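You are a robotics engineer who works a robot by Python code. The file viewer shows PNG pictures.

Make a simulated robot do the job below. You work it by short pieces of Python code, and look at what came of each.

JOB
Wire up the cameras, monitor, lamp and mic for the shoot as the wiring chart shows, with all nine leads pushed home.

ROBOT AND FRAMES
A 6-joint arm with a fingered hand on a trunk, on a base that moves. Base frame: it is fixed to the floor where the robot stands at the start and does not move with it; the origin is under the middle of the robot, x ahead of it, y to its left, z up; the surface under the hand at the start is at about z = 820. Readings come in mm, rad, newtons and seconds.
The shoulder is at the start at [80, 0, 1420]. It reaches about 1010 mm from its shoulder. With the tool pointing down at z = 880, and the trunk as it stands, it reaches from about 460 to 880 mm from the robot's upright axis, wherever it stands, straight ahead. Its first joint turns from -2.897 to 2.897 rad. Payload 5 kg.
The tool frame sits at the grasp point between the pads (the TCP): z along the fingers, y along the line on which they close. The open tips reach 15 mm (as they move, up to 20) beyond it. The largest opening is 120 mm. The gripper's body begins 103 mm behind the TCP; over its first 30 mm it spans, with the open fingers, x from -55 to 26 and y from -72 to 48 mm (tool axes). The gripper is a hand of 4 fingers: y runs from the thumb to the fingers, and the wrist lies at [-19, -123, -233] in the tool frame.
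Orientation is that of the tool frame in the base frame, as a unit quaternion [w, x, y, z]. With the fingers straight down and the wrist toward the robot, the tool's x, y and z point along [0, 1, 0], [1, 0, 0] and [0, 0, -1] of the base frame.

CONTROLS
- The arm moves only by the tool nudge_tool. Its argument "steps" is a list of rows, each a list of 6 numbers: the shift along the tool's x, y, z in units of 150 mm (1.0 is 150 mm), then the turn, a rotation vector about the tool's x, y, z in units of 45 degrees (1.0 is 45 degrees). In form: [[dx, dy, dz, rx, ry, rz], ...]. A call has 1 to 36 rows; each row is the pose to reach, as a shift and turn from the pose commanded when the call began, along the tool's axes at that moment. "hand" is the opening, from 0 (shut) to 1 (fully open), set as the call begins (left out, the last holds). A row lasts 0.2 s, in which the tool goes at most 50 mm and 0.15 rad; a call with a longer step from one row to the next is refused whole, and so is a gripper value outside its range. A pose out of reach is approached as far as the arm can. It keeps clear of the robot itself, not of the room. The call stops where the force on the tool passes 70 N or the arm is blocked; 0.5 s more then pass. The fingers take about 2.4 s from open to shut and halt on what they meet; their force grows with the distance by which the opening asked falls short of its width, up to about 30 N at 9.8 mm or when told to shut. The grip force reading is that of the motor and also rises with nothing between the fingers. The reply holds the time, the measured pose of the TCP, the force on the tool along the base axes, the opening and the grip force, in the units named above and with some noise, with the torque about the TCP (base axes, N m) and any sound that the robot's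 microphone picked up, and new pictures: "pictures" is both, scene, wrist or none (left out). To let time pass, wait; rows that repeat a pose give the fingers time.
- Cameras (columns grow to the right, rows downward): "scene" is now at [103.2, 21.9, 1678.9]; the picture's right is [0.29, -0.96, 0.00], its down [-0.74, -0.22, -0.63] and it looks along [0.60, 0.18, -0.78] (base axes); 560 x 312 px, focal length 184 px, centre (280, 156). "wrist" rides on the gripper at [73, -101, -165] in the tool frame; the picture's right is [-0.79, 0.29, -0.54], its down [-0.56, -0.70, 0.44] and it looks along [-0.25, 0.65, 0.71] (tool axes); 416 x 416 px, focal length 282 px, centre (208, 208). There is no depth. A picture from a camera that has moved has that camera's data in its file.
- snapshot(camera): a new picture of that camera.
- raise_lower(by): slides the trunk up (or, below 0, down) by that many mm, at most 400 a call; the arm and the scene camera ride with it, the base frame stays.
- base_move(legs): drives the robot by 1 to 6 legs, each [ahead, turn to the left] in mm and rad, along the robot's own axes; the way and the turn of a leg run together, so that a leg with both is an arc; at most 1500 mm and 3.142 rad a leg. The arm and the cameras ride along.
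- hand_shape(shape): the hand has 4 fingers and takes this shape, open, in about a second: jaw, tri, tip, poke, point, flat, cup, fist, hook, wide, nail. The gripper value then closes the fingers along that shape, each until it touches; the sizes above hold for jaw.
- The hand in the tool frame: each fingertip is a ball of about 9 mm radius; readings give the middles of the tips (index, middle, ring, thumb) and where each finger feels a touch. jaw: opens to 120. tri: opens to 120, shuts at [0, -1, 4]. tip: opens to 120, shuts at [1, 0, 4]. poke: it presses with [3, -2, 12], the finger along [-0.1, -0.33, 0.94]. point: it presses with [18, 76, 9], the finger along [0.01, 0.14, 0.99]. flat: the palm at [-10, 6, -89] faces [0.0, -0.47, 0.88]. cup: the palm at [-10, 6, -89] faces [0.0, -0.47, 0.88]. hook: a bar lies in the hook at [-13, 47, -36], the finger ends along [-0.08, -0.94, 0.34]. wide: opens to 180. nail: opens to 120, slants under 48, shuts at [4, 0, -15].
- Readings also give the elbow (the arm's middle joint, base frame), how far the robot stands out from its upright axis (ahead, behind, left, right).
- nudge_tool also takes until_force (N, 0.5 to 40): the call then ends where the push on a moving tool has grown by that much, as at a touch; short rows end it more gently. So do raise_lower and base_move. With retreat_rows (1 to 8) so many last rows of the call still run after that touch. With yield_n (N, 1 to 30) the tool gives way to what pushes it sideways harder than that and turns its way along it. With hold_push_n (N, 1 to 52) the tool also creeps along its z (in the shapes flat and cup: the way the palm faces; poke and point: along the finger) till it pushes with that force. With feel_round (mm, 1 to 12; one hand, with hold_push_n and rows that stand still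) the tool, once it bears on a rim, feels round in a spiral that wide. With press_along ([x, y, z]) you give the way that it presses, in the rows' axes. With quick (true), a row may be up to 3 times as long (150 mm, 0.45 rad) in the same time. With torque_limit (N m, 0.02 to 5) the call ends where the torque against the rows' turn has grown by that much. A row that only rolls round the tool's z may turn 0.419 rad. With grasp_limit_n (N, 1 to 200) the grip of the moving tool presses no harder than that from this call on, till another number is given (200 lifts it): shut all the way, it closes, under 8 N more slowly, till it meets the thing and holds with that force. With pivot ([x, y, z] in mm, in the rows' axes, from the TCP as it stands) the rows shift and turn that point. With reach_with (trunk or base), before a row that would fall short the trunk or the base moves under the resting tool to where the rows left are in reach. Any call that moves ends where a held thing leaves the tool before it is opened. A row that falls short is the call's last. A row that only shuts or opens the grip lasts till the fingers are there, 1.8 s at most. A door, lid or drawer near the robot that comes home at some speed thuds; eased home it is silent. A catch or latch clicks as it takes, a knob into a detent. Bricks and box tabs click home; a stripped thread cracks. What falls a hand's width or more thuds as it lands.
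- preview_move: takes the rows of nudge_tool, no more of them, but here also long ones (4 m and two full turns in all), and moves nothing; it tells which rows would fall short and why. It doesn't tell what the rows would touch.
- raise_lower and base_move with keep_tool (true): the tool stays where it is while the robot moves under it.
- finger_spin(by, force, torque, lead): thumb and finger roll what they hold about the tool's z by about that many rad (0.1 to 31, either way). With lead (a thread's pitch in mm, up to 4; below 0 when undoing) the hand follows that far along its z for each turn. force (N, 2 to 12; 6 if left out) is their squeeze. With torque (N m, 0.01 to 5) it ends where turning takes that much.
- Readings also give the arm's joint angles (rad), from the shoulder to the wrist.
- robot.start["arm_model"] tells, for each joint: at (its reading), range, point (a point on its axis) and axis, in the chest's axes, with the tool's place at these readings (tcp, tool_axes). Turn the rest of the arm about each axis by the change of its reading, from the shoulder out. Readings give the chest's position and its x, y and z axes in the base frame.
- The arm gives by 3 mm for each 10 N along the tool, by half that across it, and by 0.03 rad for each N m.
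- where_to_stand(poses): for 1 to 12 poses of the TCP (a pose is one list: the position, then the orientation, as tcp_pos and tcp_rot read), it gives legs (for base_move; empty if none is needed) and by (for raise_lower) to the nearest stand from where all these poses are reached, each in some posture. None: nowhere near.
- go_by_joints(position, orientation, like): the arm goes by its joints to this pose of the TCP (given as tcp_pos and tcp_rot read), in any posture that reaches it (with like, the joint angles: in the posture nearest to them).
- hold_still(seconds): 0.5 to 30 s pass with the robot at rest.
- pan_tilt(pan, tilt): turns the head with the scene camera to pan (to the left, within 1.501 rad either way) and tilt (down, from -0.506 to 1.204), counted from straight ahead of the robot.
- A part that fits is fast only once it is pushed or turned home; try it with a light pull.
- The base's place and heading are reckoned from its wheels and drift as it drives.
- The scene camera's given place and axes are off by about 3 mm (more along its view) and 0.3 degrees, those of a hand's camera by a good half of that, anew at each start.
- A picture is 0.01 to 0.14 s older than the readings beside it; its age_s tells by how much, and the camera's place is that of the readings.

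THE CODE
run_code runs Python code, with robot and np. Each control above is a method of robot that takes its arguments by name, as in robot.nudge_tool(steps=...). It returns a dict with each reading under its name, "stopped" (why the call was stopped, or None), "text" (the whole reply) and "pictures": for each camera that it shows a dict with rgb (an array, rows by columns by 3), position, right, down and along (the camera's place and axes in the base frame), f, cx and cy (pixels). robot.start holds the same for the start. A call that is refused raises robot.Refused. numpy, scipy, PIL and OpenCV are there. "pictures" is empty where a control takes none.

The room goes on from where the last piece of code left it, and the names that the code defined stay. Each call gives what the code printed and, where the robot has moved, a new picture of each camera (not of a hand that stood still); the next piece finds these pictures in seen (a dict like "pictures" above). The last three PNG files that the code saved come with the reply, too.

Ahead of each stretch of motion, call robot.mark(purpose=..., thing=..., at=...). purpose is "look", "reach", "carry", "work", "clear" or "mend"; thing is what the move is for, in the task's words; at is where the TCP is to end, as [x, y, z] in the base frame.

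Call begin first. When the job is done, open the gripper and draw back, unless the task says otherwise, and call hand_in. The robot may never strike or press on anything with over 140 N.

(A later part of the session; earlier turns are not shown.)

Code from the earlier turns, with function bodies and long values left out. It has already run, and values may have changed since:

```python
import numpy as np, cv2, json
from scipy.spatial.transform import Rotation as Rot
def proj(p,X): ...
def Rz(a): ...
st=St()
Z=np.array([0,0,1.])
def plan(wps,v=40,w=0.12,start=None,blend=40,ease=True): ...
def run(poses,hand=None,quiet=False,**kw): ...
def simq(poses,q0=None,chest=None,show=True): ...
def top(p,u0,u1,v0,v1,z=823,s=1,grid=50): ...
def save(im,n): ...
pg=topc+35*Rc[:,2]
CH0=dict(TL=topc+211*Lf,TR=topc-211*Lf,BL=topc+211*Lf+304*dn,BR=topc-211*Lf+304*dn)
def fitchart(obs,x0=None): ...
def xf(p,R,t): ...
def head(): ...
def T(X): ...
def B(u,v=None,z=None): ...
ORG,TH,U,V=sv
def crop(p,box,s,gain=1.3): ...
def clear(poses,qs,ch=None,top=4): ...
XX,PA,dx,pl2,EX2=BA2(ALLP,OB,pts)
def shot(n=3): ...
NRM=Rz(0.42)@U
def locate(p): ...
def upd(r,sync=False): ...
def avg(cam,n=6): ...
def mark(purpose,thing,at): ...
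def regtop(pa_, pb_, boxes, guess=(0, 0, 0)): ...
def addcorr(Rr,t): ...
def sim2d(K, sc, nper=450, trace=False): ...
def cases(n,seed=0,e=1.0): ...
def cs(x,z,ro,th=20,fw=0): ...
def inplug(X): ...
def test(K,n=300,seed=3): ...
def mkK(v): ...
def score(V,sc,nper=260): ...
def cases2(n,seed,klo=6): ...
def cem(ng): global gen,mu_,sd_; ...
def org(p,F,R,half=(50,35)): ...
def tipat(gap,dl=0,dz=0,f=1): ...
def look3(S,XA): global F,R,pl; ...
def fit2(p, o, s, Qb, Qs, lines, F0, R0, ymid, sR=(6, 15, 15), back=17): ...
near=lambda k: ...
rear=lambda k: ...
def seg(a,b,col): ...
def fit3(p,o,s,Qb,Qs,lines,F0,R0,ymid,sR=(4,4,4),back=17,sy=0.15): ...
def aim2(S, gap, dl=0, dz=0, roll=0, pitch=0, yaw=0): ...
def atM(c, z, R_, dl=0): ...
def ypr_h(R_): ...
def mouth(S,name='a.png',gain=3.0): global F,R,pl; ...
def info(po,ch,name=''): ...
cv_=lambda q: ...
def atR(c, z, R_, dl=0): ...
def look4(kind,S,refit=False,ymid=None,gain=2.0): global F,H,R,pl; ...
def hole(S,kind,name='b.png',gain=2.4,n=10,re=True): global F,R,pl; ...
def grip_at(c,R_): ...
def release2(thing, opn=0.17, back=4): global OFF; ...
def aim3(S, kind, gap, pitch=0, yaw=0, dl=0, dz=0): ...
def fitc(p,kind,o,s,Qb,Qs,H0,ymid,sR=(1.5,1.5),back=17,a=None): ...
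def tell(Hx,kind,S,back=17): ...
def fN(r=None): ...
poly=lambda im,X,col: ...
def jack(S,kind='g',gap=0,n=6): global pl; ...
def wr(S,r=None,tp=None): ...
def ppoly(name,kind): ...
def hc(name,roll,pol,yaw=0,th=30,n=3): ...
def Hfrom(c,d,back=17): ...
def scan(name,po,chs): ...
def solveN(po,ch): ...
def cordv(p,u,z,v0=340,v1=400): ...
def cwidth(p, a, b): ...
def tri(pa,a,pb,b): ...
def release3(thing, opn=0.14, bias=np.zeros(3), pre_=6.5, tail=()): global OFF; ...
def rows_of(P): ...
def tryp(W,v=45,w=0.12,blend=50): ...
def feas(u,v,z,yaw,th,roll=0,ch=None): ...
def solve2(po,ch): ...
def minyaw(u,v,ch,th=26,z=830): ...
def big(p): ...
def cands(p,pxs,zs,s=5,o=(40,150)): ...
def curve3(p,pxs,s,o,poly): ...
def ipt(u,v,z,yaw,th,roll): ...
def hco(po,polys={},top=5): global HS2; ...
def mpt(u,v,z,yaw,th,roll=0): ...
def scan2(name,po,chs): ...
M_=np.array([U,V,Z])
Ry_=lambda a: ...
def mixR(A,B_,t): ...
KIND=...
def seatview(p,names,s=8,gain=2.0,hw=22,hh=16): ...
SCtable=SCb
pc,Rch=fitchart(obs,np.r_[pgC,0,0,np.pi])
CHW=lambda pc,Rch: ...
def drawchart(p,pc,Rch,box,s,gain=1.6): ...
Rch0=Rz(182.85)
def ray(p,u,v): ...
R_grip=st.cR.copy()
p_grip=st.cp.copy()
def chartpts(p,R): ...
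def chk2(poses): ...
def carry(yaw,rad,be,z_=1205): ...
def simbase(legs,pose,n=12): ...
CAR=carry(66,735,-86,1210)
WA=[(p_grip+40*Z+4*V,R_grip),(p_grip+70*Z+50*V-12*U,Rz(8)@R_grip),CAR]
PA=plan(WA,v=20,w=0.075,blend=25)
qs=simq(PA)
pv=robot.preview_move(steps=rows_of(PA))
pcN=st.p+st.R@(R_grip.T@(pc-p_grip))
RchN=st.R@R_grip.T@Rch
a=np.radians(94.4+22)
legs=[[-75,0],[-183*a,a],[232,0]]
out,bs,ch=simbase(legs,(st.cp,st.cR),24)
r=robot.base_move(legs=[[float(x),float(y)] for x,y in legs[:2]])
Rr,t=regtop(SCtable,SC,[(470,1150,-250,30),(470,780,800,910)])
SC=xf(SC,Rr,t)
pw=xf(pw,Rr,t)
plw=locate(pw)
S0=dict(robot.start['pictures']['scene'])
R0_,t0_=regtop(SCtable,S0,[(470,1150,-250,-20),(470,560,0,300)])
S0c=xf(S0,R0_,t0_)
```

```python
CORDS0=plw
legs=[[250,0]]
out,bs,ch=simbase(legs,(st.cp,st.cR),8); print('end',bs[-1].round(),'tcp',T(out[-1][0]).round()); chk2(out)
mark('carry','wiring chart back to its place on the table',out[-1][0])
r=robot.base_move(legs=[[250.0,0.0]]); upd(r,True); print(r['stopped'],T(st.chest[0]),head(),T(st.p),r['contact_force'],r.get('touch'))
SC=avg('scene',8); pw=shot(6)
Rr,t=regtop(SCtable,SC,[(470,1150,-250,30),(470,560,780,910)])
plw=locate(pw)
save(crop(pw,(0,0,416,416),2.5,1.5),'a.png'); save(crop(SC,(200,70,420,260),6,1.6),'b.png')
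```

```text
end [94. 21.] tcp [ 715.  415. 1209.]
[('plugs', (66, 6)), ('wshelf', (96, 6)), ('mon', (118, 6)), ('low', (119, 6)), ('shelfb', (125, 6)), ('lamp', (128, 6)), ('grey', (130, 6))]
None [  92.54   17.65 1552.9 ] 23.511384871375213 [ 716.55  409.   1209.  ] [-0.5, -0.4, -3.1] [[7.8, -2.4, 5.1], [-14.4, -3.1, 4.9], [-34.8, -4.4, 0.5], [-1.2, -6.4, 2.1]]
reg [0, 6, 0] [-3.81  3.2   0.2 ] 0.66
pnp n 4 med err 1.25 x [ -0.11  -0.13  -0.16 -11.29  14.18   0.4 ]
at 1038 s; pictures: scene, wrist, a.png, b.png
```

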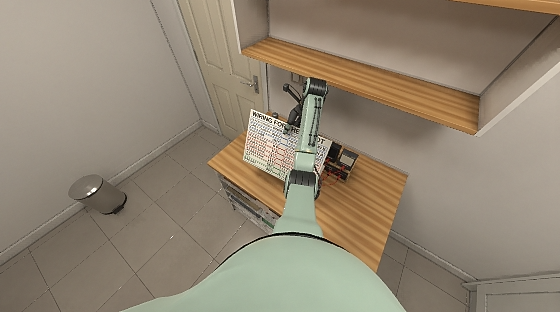

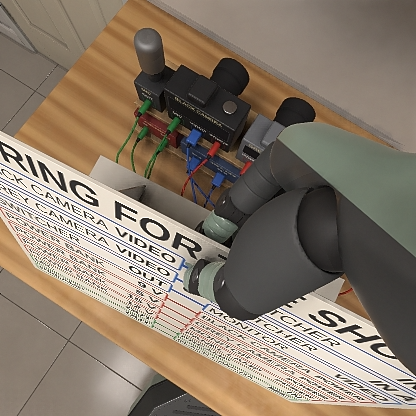

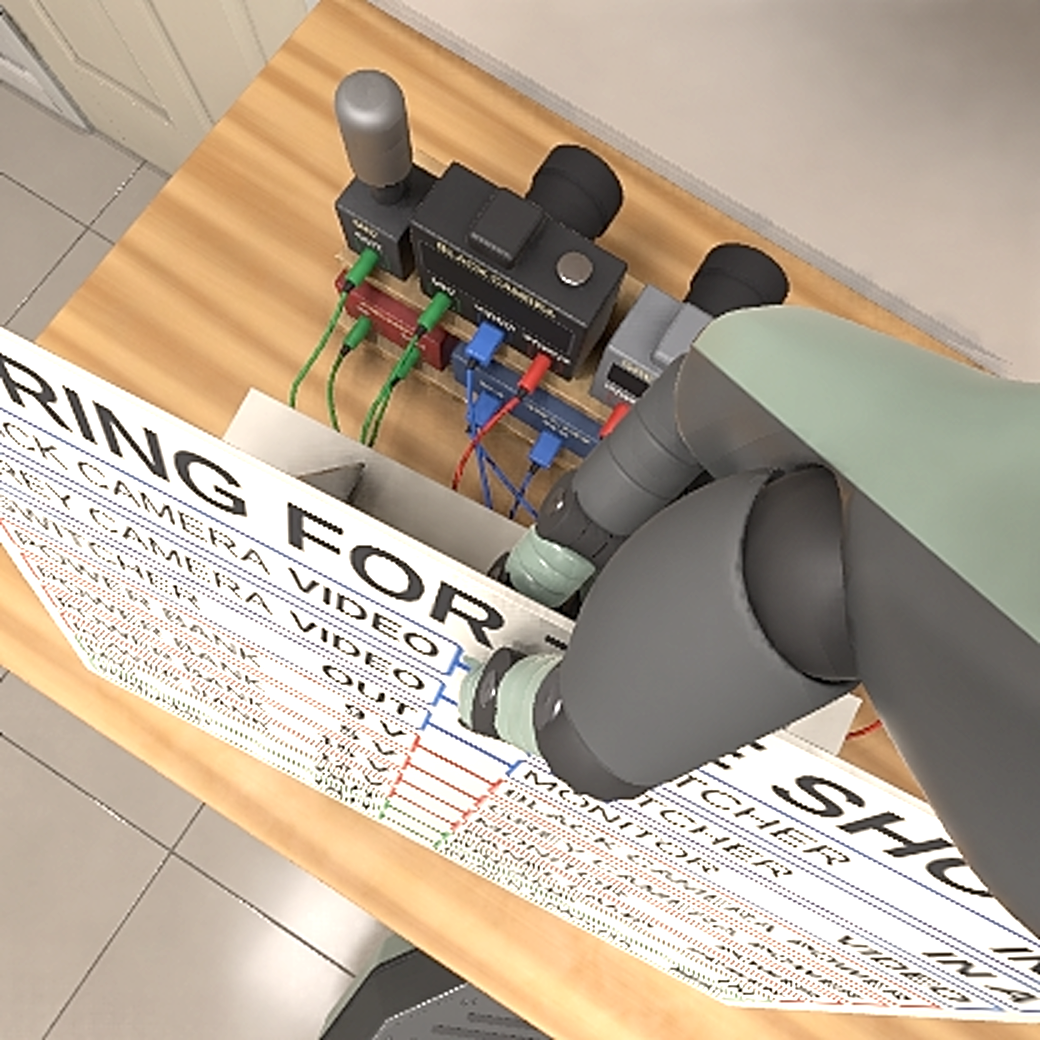

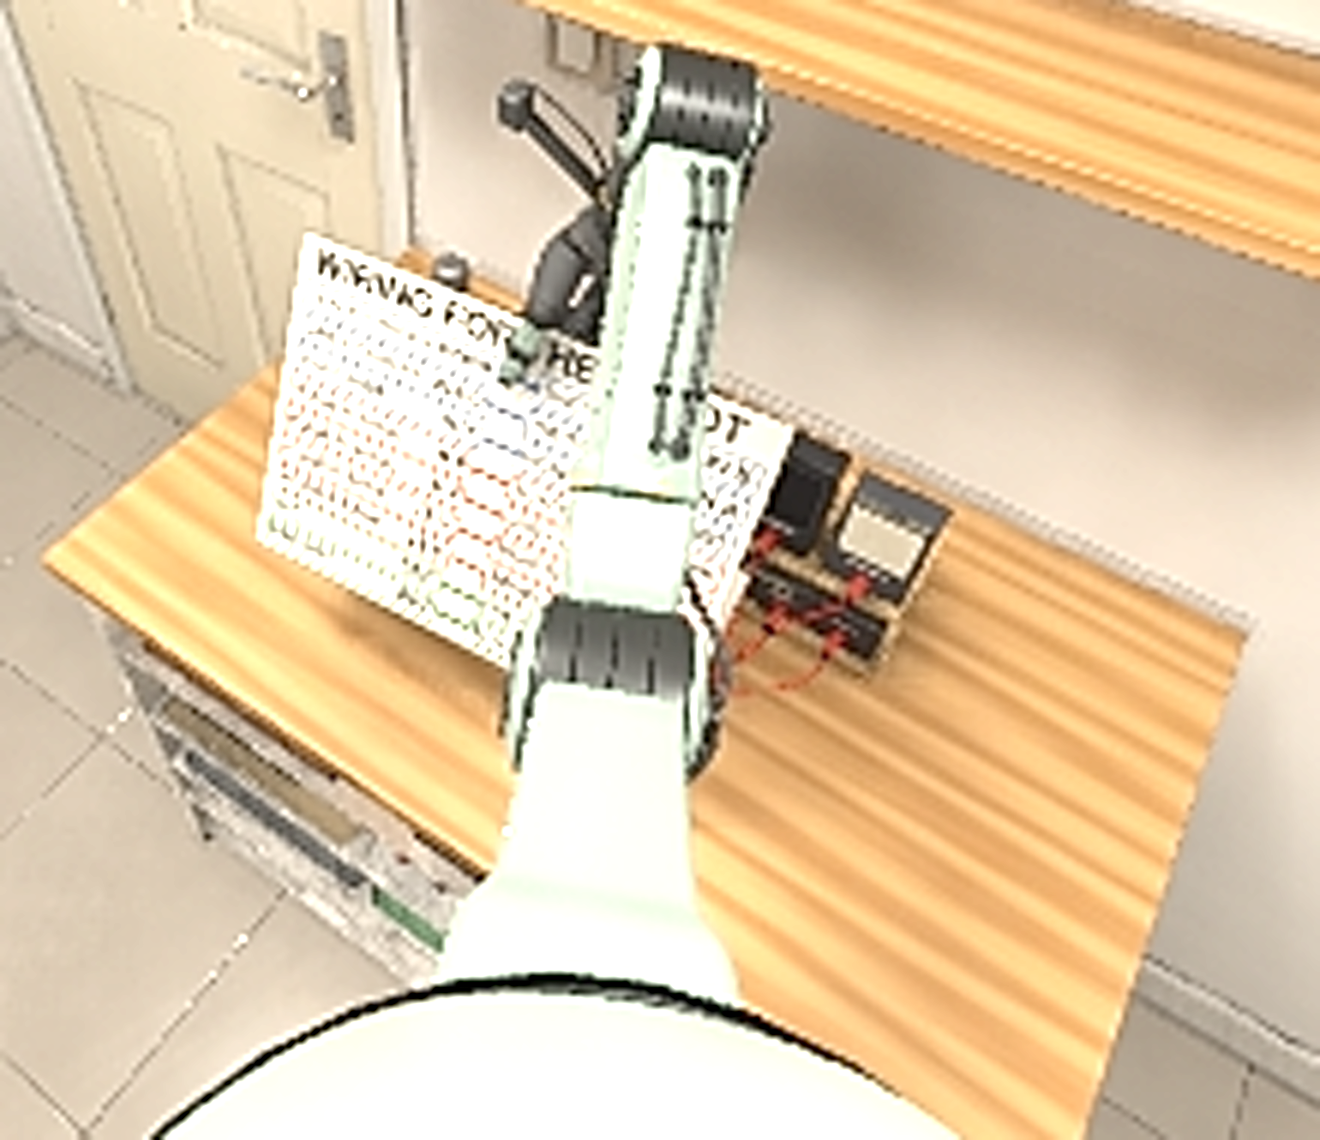

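```python
addcorr(Rr,t); SC=xf(SC,Rr,t); pw=xf(pw,Rr,t)
obs=[(pw,'RL',250/2.5,388/2.5),(pw,'RR',861/2.5,698/2.5),(pw,'BL',88/2.5,668/2.5),(pw,'BR',728/2.5,1003/2.5),(SC,'TL',200+307/6,70+232/6),(SC,'TR',200+797/6,70+425/6),(SC,'BL',200+256/6,70+540/6)]
pc2,Rch2=fitchart(obs)
print(T(pc2),T(st.p),Rot.from_matrix(Rch2).as_euler('ZYX',degrees=True)); print({k:T(v).round(0).tolist() for k,v in CHW(pc2,Rch2).items()})
print('hand-implied',Rot.from_matrix(st.R@R_grip.T@Rch0).as_euler('ZYX',degrees=True))
CH_ORIG={k:R0_@v+t0_ for k,v in CH0.items()}; pg0=R0_@pg+t0_
```

```text
res [-1.5  1.  -0.3  1.9  0.5 -1.1  0.7 -1.1  0.3 -0.8  0.5 -1.1  0.7 -0.1]
[ 715.13  409.54 1215.51] [ 712.71  411.9  1209.  ] [ 7.27 -4.25  0.12]
{'TL': [711.0, 621.0, 1249.0], 'TR': [750.0, 201.0, 1245.0], 'BL': [579.0, 611.0, 976.0], 'BR': [618.0, 191.0, 971.0], 'RL': [765.0, 629.0, 990.0], 'RR': [805.0, 209.0, 985.0]}
hand-implied [ 6.78 -0.03 -0.1 ]
at 1038 s; pictures: none, as the robot has not moved
```

```python
Rpl=Rz(-7.6)@st.cR
off=Rz(-7.6)@(st.p-pc2); off[2]=0
tgt=pg0-19*U+off; tgt[2]=1051
W=[(np.r_[tgt[:2],1150],Rpl),(np.r_[tgt[:2],1100],Rpl)]
P=plan(W,v=18,w=0.04,blend=20); qs=simq(P); chk2(P)
mark('carry','wiring chart back to its place on the table',tgt)
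r=run(P)
P2=[(np.r_[tgt[:2],z_],Rpl) for z_ in np.arange(1095,1046,-4.0)]
r=run(P2,until_force=3.0)
print(T(st.p),r.get('touch'))
SC=avg('scene',8); pw=shot(6)
save(crop(pw,(0,0,416,416),2.5,1.5),'a.png'); save(drawchart(SC,pg0,R0_,(220,100,380,230),8),'b.png')
```

```text
n 8 worst 0.0 qend [-0.05, 0.73, 0.0, 1.15, 0.2, -1.62, 0.65] maxstep 0.05
[('table', (44, 7)), ('plugs', (48, 7)), ('board', (80, 7)), ('low', (85, 7)), ('shelfb', (100, 5)), ('wshelf', (101, 0)), ('mic', (109, 4))]
clock: 1040.3 | tcp_pos: [782.3, 340.2, 1100.0] | contact_force: [0.2, 0.9, -2.4] | ft_torque: [0.04, -0.05, 0.02] | width: 0.0 | finger_force: 29.8 | touch: [[7.8, -2.2, 5.0], [-14.4, -3.1, 5.4], [-34.4, -5.3, 0.9], [-0.4, -6.1, 1.6]] | joint angles: [-0.047, 0.728, 0.0, 1.159, 0.206, -1.625, 0.641] | joints allow a turn about the tool's z of: [0.873, -1.396]
STOPPED stopped in row 11: the force on the tool changed by as much as was asked; the commanded pose now lies on the row's line, as far along as the tool got
clock: 1043.1 | tcp_pos: [783.8, 340.6, 1062.9] | contact_force: [-0.8, 1.0, 0.1] | ft_torque: [-0.01, -0.11, 0.02] | width: 0.0 | finger_force: 30.4 | touch: [[8.6, -2.4, 5.3], [-13.5, -3.6, 4.6], [-34.7, -5.3, 1.4], [-1.9, -5.7, 2.0]] | joint angles: [-0.047, 0.71, 0.0, 1.079, 0.204, -1.529, 0.621] | joints allow a turn about the tool's z of: [0.698, -1.222] | stopped in row 11: the force on the tool changed by as much as was asked; the commanded pose now lies on the row's line, as far along as the tool got
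[ 729.25  435.41 1062.9 ] [[8.6, -2.4, 5.3], [-13.5, -3.6, 4.6], [-34.7, -5.3, 1.4], [-1.9, -5.7, 2.0]]
at 1043 s; pictures: scene, wrist, a.png, b.png
```

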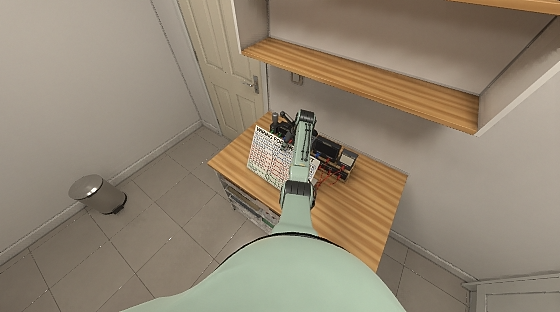

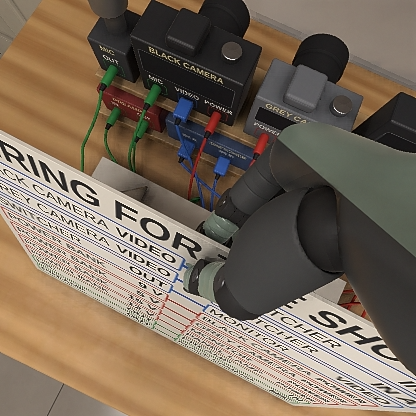

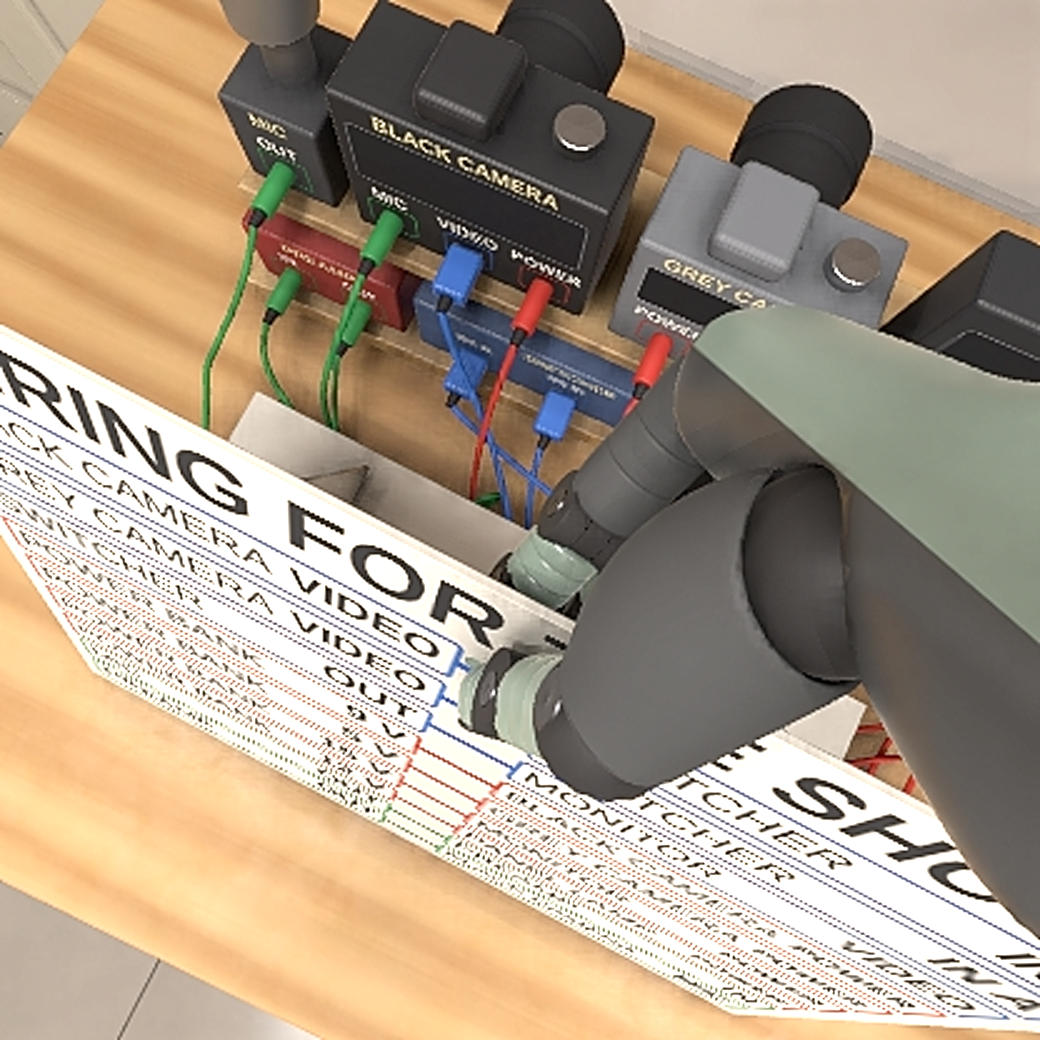

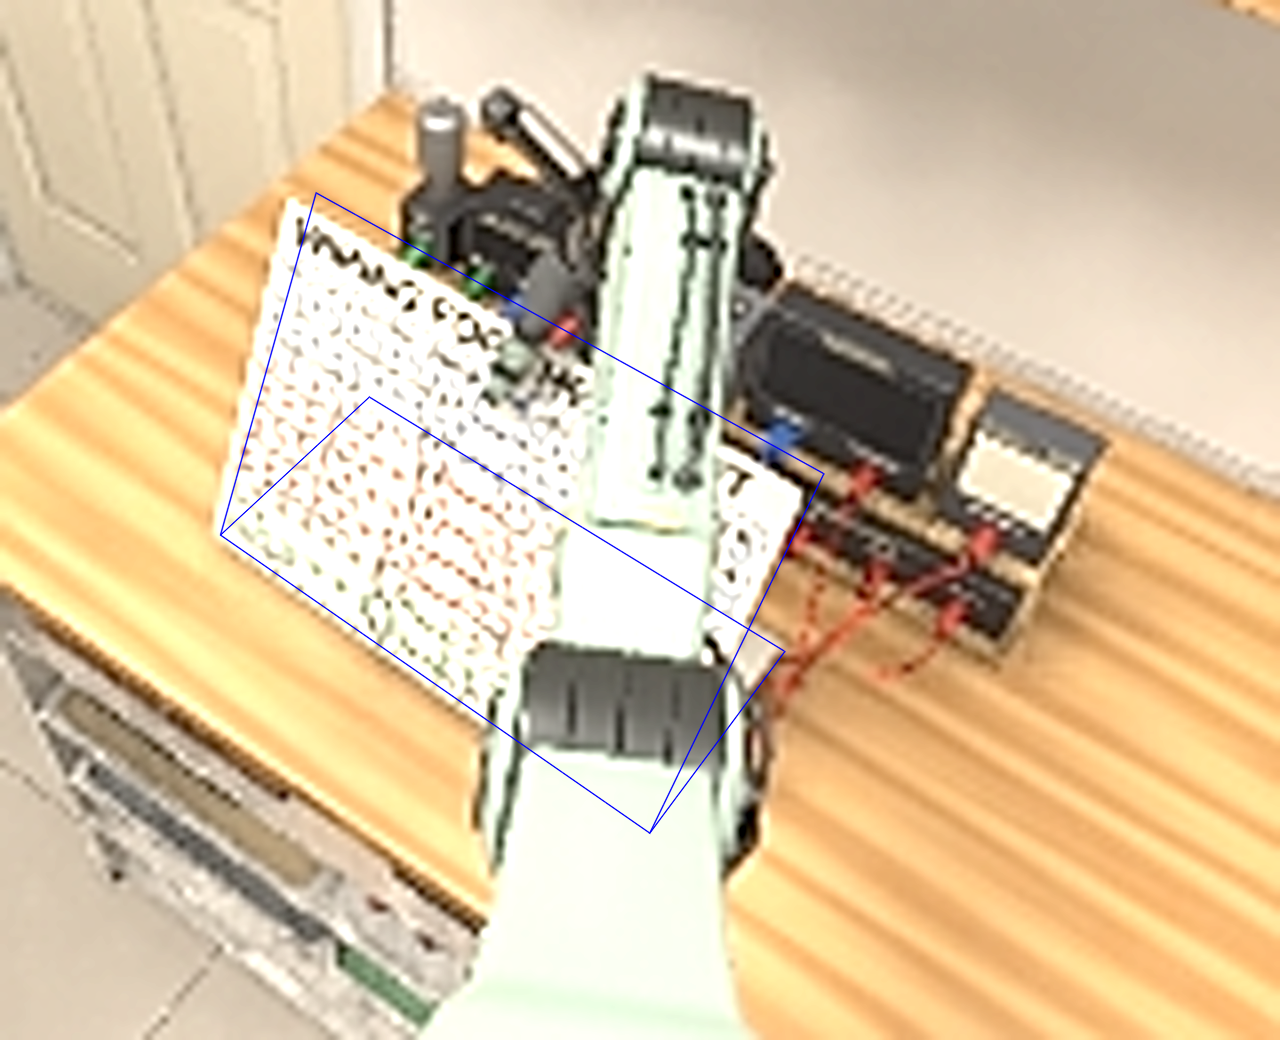

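```python
obs=[(pw,'RL',257/2.5,392/2.5),(pw,'RR',867/2.5,705/2.5),(pw,'BL',92/2.5,672/2.5),(pw,'BR',735/2.5,1012/2.5),(SC,'TL',220+288/8,100+200/8),(SC,'TR',220+808/8,100+488/8),(SC,'BL',220+213/8,100+530/8)]
pc3,Rch3=fitchart(obs)
print(T(pc3),T(st.p),Rot.from_matrix(Rch3).as_euler('ZYX',degrees=True))
C=CHW(pc3,Rch3); print({k:T(v).round(0).tolist() for k,v in C.items()}); print({k:(M_@(v-CH_ORIG[k])).round(0).tolist() for k,v in C.items()})
plw=locate(pw); save(seatview(plw,list(KIND)),'a.png')
```

```text
res [-2.   1.1  0.1  1.6  0.7 -1.4  0.4 -0.8  1.  -0.9  1.  -0.9  0.7  0.5]
[ 730.51  430.75 1069.95] [ 729.25  435.41 1062.9 ] [-0.31 -4.06 -0.36]
{'TL': [754.0, 641.0, 1102.0], 'TR': [737.0, 219.0, 1101.0], 'BL': [621.0, 647.0, 829.0], 'BR': [605.0, 225.0, 827.0], 'RL': [809.0, 639.0, 842.0], 'RR': [792.0, 218.0, 841.0]}
{'TL': [-23.0, -2.0, 17.0], 'TR': [-21.0, -2.0, 16.0], 'BL': [-3.0, -3.0, 7.0], 'BR': [-2.0, -3.0, 6.0], 'RL': [-4.0, -2.0, 20.0], 'RR': [-2.0, -2.0, 19.0]}
pnp n 13 med err 0.35 x [-3.8  -0.72  0.36 -2.98  2.07  1.45]
at 1043 s; pictures: a.png
```

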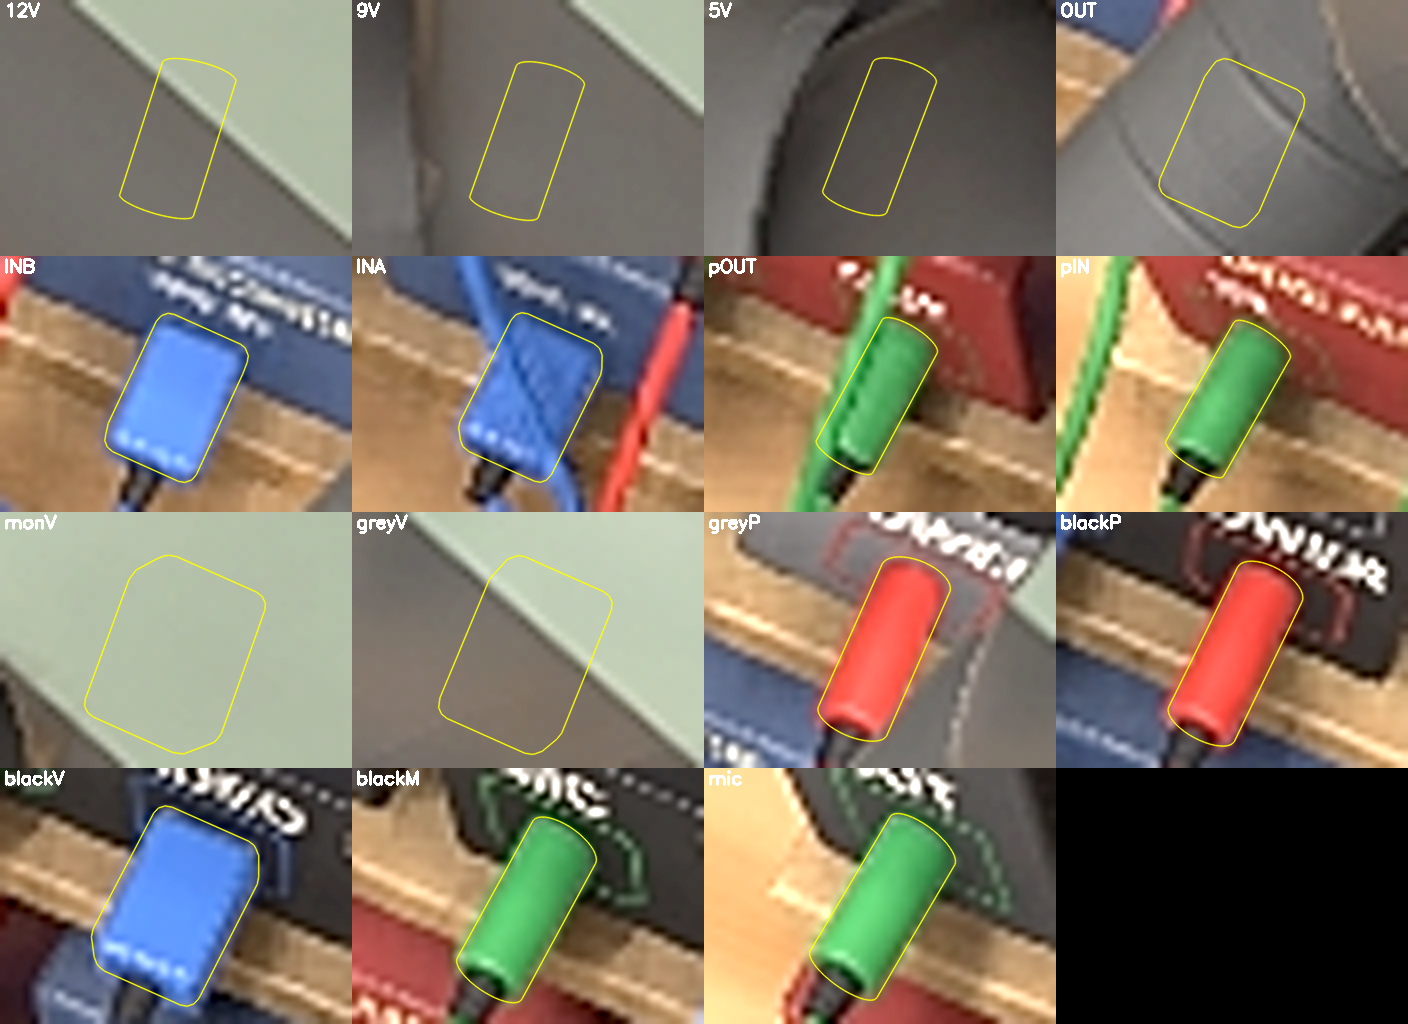

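```python
p0=st.cp.copy()
mark('carry','wiring chart back to its place on the table',p0-5*Z+3*U)
r=run([(p0-2.5*Z+1.5*U,st.cR),(p0-5*Z+3*U,st.cR),(p0-5*Z+3*U,st.cR)]); print(r['contact_force'])
mark('clear','wiring chart',st.cp)
r=run([(st.cp,st.cR)]*4,hand=0.7)
print(r['fingertips'],r.get('touch'))
SC=avg('scene',8); pw=shot(6)
save(crop(pw,(0,0,416,416),2.5,1.5),'a.png'); save(drawchart(SC,pg0,R0_,(220,100,380,230),8),'b.png')
```

```text
clock: 1043.8 | tcp_pos: [786.1, 339.4, 1058.9] | contact_force: [-1.2, 0.8, 1.8] | ft_torque: [-0.02, -0.04, 0.0] | width: 0.0 | finger_force: 29.8 | touch: [[8.2, -2.0, 4.2], [-13.7, -3.6, 4.9], [-34.6, -5.2, 1.0], [-0.9, -5.8, 2.2]] | joint angles: [-0.045, 0.723, 0.0, 1.045, 0.206, -1.508, 0.614] | joints allow a turn about the tool's z of: [0.698, -1.047]
[-1.2, 0.8, 1.8]
clock: 1046.5 | tcp_pos: [787.5, 339.7, 1057.2] | contact_force: [0.4, -0.4, 0.1] | mean force: [-0.4, 0.23, 0.59] | ft_torque: [0.0, -0.02, -0.01] | width: 85.5 | finger_force: 0.1 | joint angles: [-0.045, 0.723, 0.0, 1.044, 0.206, -1.508, 0.616] | joints allow a turn about the tool's z of: [0.698, -1.047]
[[7.6, 49.3, 4.7], [-15.6, 50.4, 5.5], [-36.4, 51.7, 1.1], [0.5, -52.1, 3.1]] None
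at 1047 s; pictures: scene, wrist, a.png, b.png
```

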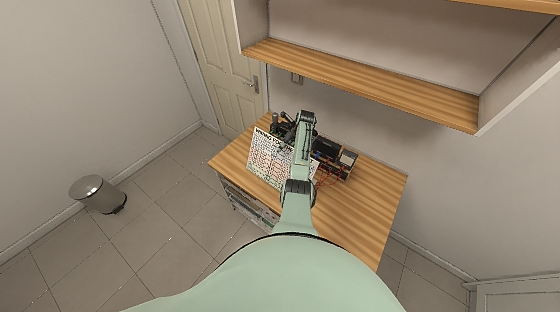

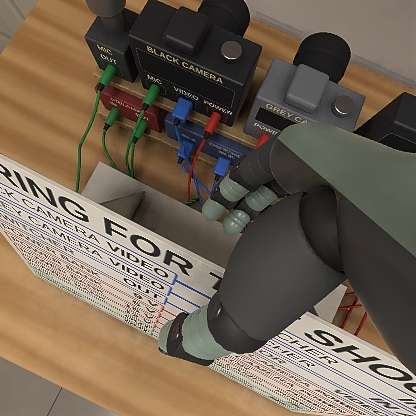

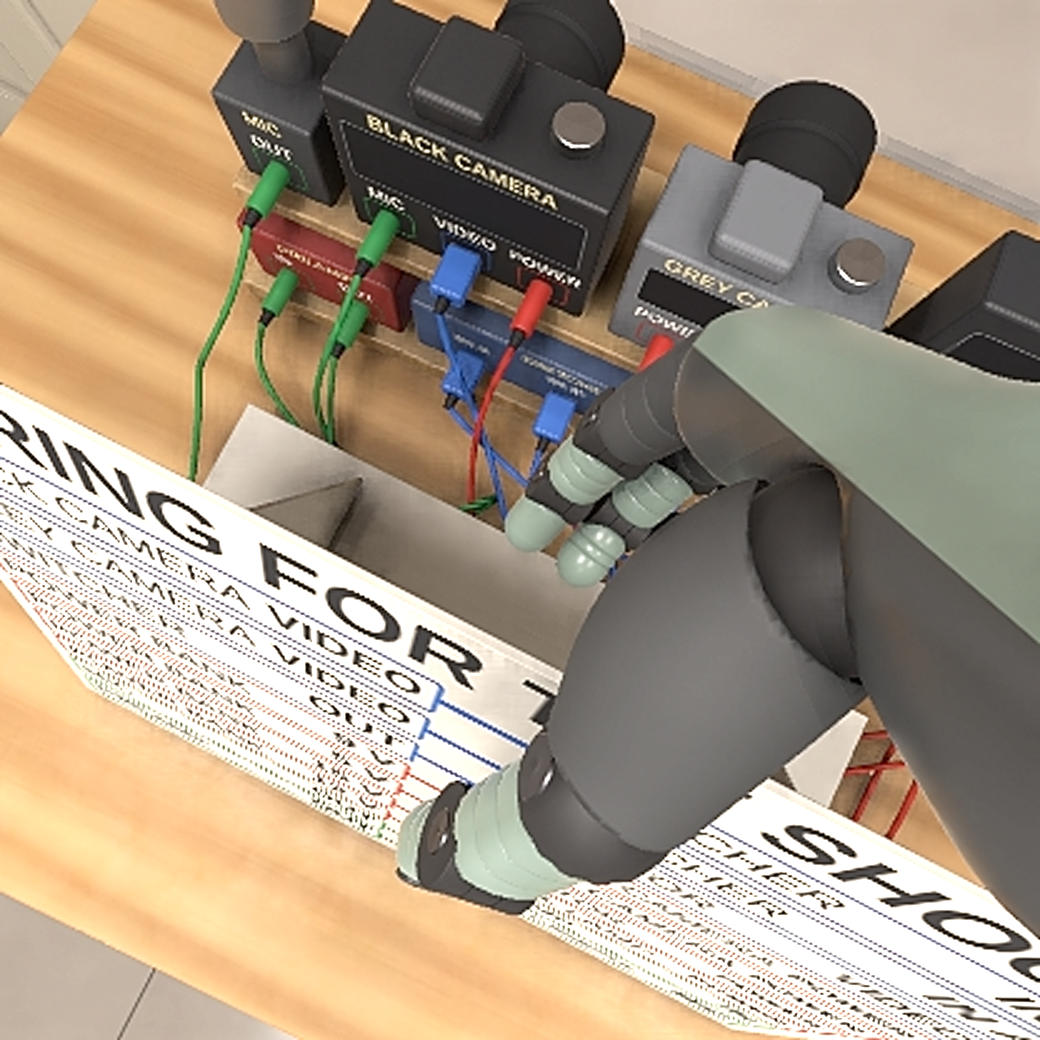

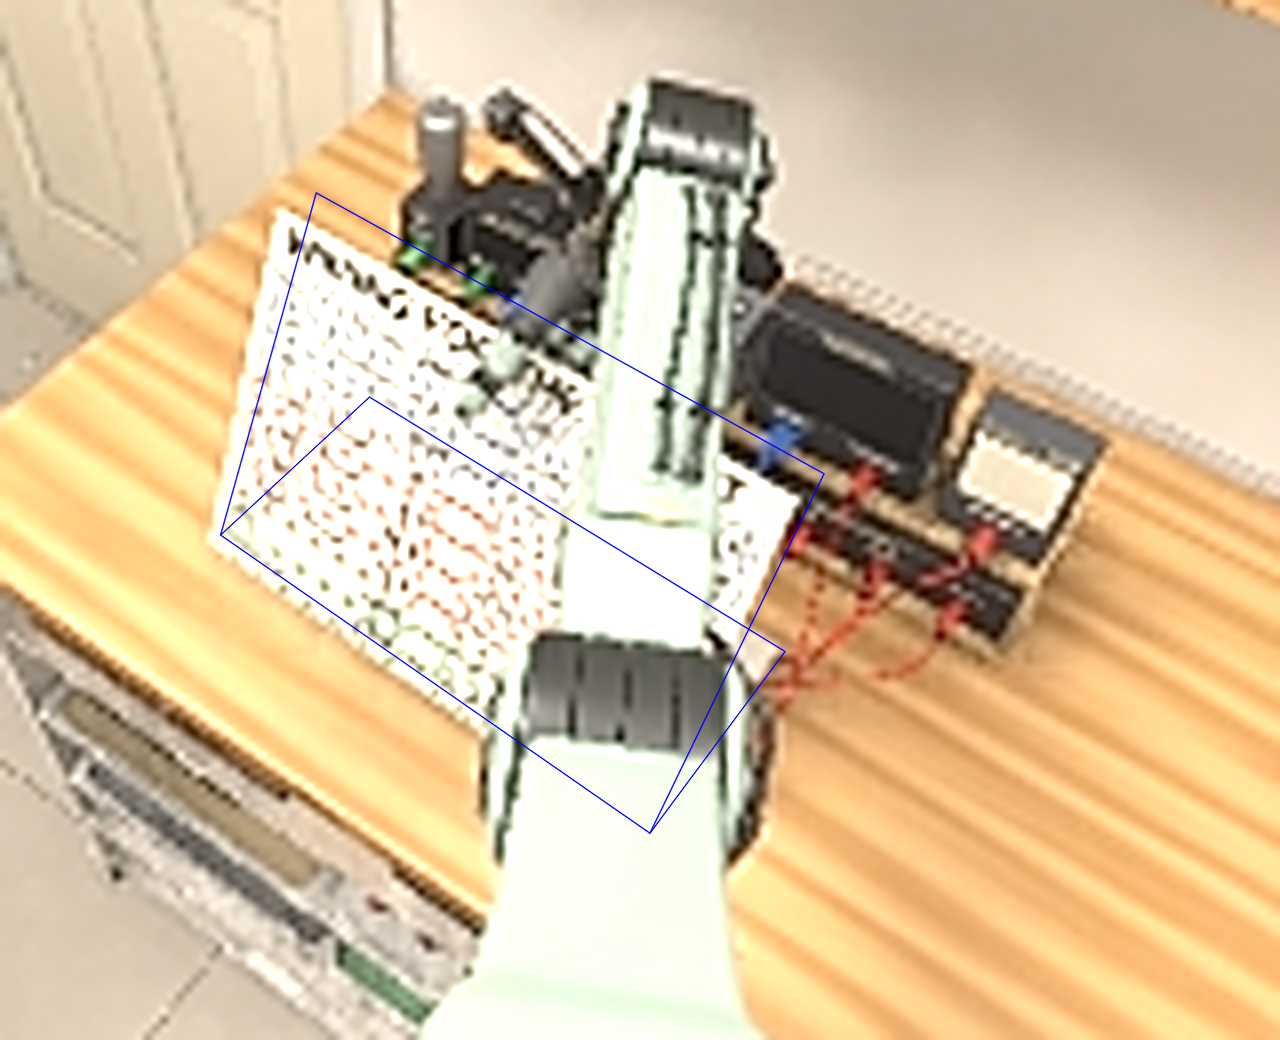

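```python
obs=[(pw,'RL',248/2.5,404/2.5),(pw,'RR',868/2.5,716/2.5),(pw,'BL',85/2.5,686/2.5),(pw,'BR',730/2.5,1028/2.5),(SC,'TL',220+277/8,100+208/8),(SC,'TR',220+801/8,100+497/8),(SC,'BL',220+208/8,100+540/8)]
pc4,Rch4=fitchart(obs)
print(T(pc4),T(st.p),Rot.from_matrix(Rch4).as_euler('ZYX',degrees=True))
C=CHW(pc4,Rch4); print({k:T(v).round(0).tolist() for k,v in C.items()}); print({k:((M_@(v-CH_ORIG[k])).round(0).tolist(),round(np.linalg.norm(v-CH_ORIG[k]))) for k,v in C.items()})
print('top edge mid in tool',st.R.T@((C['TL']+C['TR'])/2-st.p),'pinch pt in tool',st.R.T@(pc4-st.p))
```

```text
res [-1.9  0.8 -0.6  2.2  0.7 -1.3  1.2 -1.   0.9 -0.8  0.5 -1.2  0.6  0.3]
[ 722.02  433.52 1068.37] [ 733.04  434.97 1057.2 ] [-0.11 -4.61 -0.82]
{'TL': [745.0, 644.0, 1099.0], 'TR': [729.0, 222.0, 1101.0], 'BL': [615.0, 648.0, 824.0], 'BR': [599.0, 226.0, 826.0], 'RL': [802.0, 641.0, 840.0], 'RR': [787.0, 219.0, 841.0]}
{'TL': ([-32.0, 1.0, 14.0], 35), 'TR': ([-29.0, 1.0, 16.0], 33), 'BL': ([-10.0, -2.0, 3.0], 11), 'BR': ([-7.0, -2.0, 4.0], 9), 'RL': ([-11.0, -1.0, 18.0], 21), 'RR': ([-8.0, -1.0, 20.0], 21)}
top edge mid in tool [ 11.93 -17.96 -37.23] pinch pt in tool [  0.77 -15.17  -4.18]
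at 1047 s; pictures: none, as the robot has not moved
```

```python
p0=st.cp.copy(); R0h=st.cR.copy()
Rv=lambda a:Rot.from_rotvec(V*np.radians(a)).as_matrix()
for a_,uu,vv,zz in [(-22,720,130,1150),(-25,700,120,1140),(-15,740,140,1150)]:
    Re=Rv(a_)@R0h; pe=B(uu,vv,zz)
    W=[(p0+80*Z+14*U,R0h),(p0+105*Z+10*U-110*V,mixR(R0h,Re,0.35)),(pe,Re)]
    P=plan(W,v=40,w=0.1,blend=35); qs=simq(P); print(qs[:,5].min()); clear(P,qs)
    Cp=np.array([C['TL']*(1-t)+C['TR']*t for t in np.linspace(0,1,60)])
    print('to top edge',[round(min(np.linalg.norm(Cp-(p_+R_@np.array(t)),axis=1).min()-10 for t in st.r['fingertips'])) for p_,R_ in P])
    cam=dict(pw); cam['position']=pe+Re@(st.R.T@(pw['position']-st.p))
    for k in ('right','down','along'): cam[k]=Re@st.R.T@pw[k]
    print({n:proj(cam,XX[n]-12*NRM).round().tolist() for n in ('15V','lamp','12V','monP','9V','monV','5V','greyV','OUT')})
```

```text
n 11 worst 0.0 qend [0.46, 0.37, 0.0, 1.9, 0.33, -1.75, 0.18] maxstep 0.14
-1.8069729591880408
clear [('wrist', 'wshelf', 105, 1), ('cuff', 'wshelf', 111, 2), ('mcp3', 'mon', 111, 0), ('palm2', 'wshelf', 113, 4)]
to top edge [38, 37, 41, 46, 50, 52, 50, 50, 58, 80, 89]
{'15V': [210.0, 247.0], 'lamp': [221.0, 219.0], '12V': [179.0, 233.0], 'monP': [171.0, 196.0], '9V': [149.0, 219.0], 'monV': [134.0, 180.0], '5V': [118.0, 205.0], 'greyV': [92.0, 161.0], 'OUT': [76.0, 186.0]}
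n 12 worst 0.0 qend [0.49, 0.28, 0.0, 1.99, 0.34, -1.7, 0.14] maxstep 0.14
-1.7940102067498074
clear [('wrist', 'wshelf', 106, 1), ('mcp3', 'mon', 111, 0), ('cuff', 'wshelf', 111, 2), ('palm2', 'wshelf', 113, 4)]
to top edge [38, 38, 40, 45, 50, 50, 46, 41, 42, 54, 80, 89]
{'15V': [206.0, 242.0], 'lamp': [218.0, 213.0], '12V': [176.0, 229.0], 'monP': [168.0, 190.0], '9V': [145.0, 215.0], 'monV': [132.0, 174.0], '5V': [115.0, 201.0], 'greyV': [90.0, 155.0], 'OUT': [73.0, 182.0]}
n 11 worst 0.0 qend [0.44, 0.48, 0.0, 1.75, 0.32, -1.81, 0.22] maxstep 0.12
-1.8354618946310457
clear [('wrist', 'wshelf', 105, 1), ('cuff', 'wshelf', 109, 2), ('mcp3', 'mon', 111, 0), ('palm2', 'wshelf', 111, 5)]
to top edge [38, 38, 40, 44, 48, 51, 53, 54, 61, 80, 88]
{'15V': [220.0, 239.0], 'lamp': [231.0, 213.0], '12V': [189.0, 225.0], 'monP': [179.0, 189.0], '9V': [158.0, 211.0], 'monV': [141.0, 172.0], '5V': [127.0, 197.0], 'greyV': [98.0, 153.0], 'OUT': [84.0, 177.0]}
at 1047 s; pictures: none, as the robot has not moved
```

```python
Re=Rv(-24)@R0h; pe=B(705,70,1145)
W=[(p0+80*Z+14*U,R0h),(p0+108*Z+10*U-110*V,mixR(R0h,Re,0.35)),(pe,Re)]
P=plan(W,v=40,w=0.1,blend=35); qs=simq(P); print(qs[:,5].min()); clear(P,qs)
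print(robot.preview_move(steps=rows_of(P))['text'].split('\n')[0])
mark('clear','wiring chart and leads',pe)
r=run(P,hand=1.0)
SC=avg('scene',10); pw=shot(8); plw=locate(pw)
save(crop(pw,(0,0,416,416),2.5,1.6),'a.png'); save(drawchart(SC,pg0,R0_,(220,100,380,230),8),'b.png'); save(seatview(plw,list(KIND),gain=1.8),'c.png')
```

```text
n 13 worst 0.0 qend [0.6, 0.32, 0.0, 1.95, 0.4, -1.75, 0.07] maxstep 0.14
-1.8138801980373438
clear [('wrist', 'wshelf', 106, 1), ('mcp3', 'mon', 111, 0), ('cuff', 'wshelf', 111, 2), ('palm2', 'wshelf', 111, 4)]
every row is in reach
clock: 1049.6 | tcp_pos: [714.1, -19.5, 1145.6] | contact_force: [-0.6, 0.4, 0.4] | ft_torque: [-0.04, 0.01, 0.01] | width: 115.5 | finger_force: 0.0 | joint angles: [0.597, 0.328, 0.0, 1.943, 0.396, -1.752, 0.075] | joints allow a turn about the tool's z of: [0.873, -1.396]
pnp n 8 med err 1.46 x [-0.21 -0.01 -0.13 -0.24  4.93  1.92]
at 1050 s; pictures: scene, wrist, a.png, b.png, c.png
```

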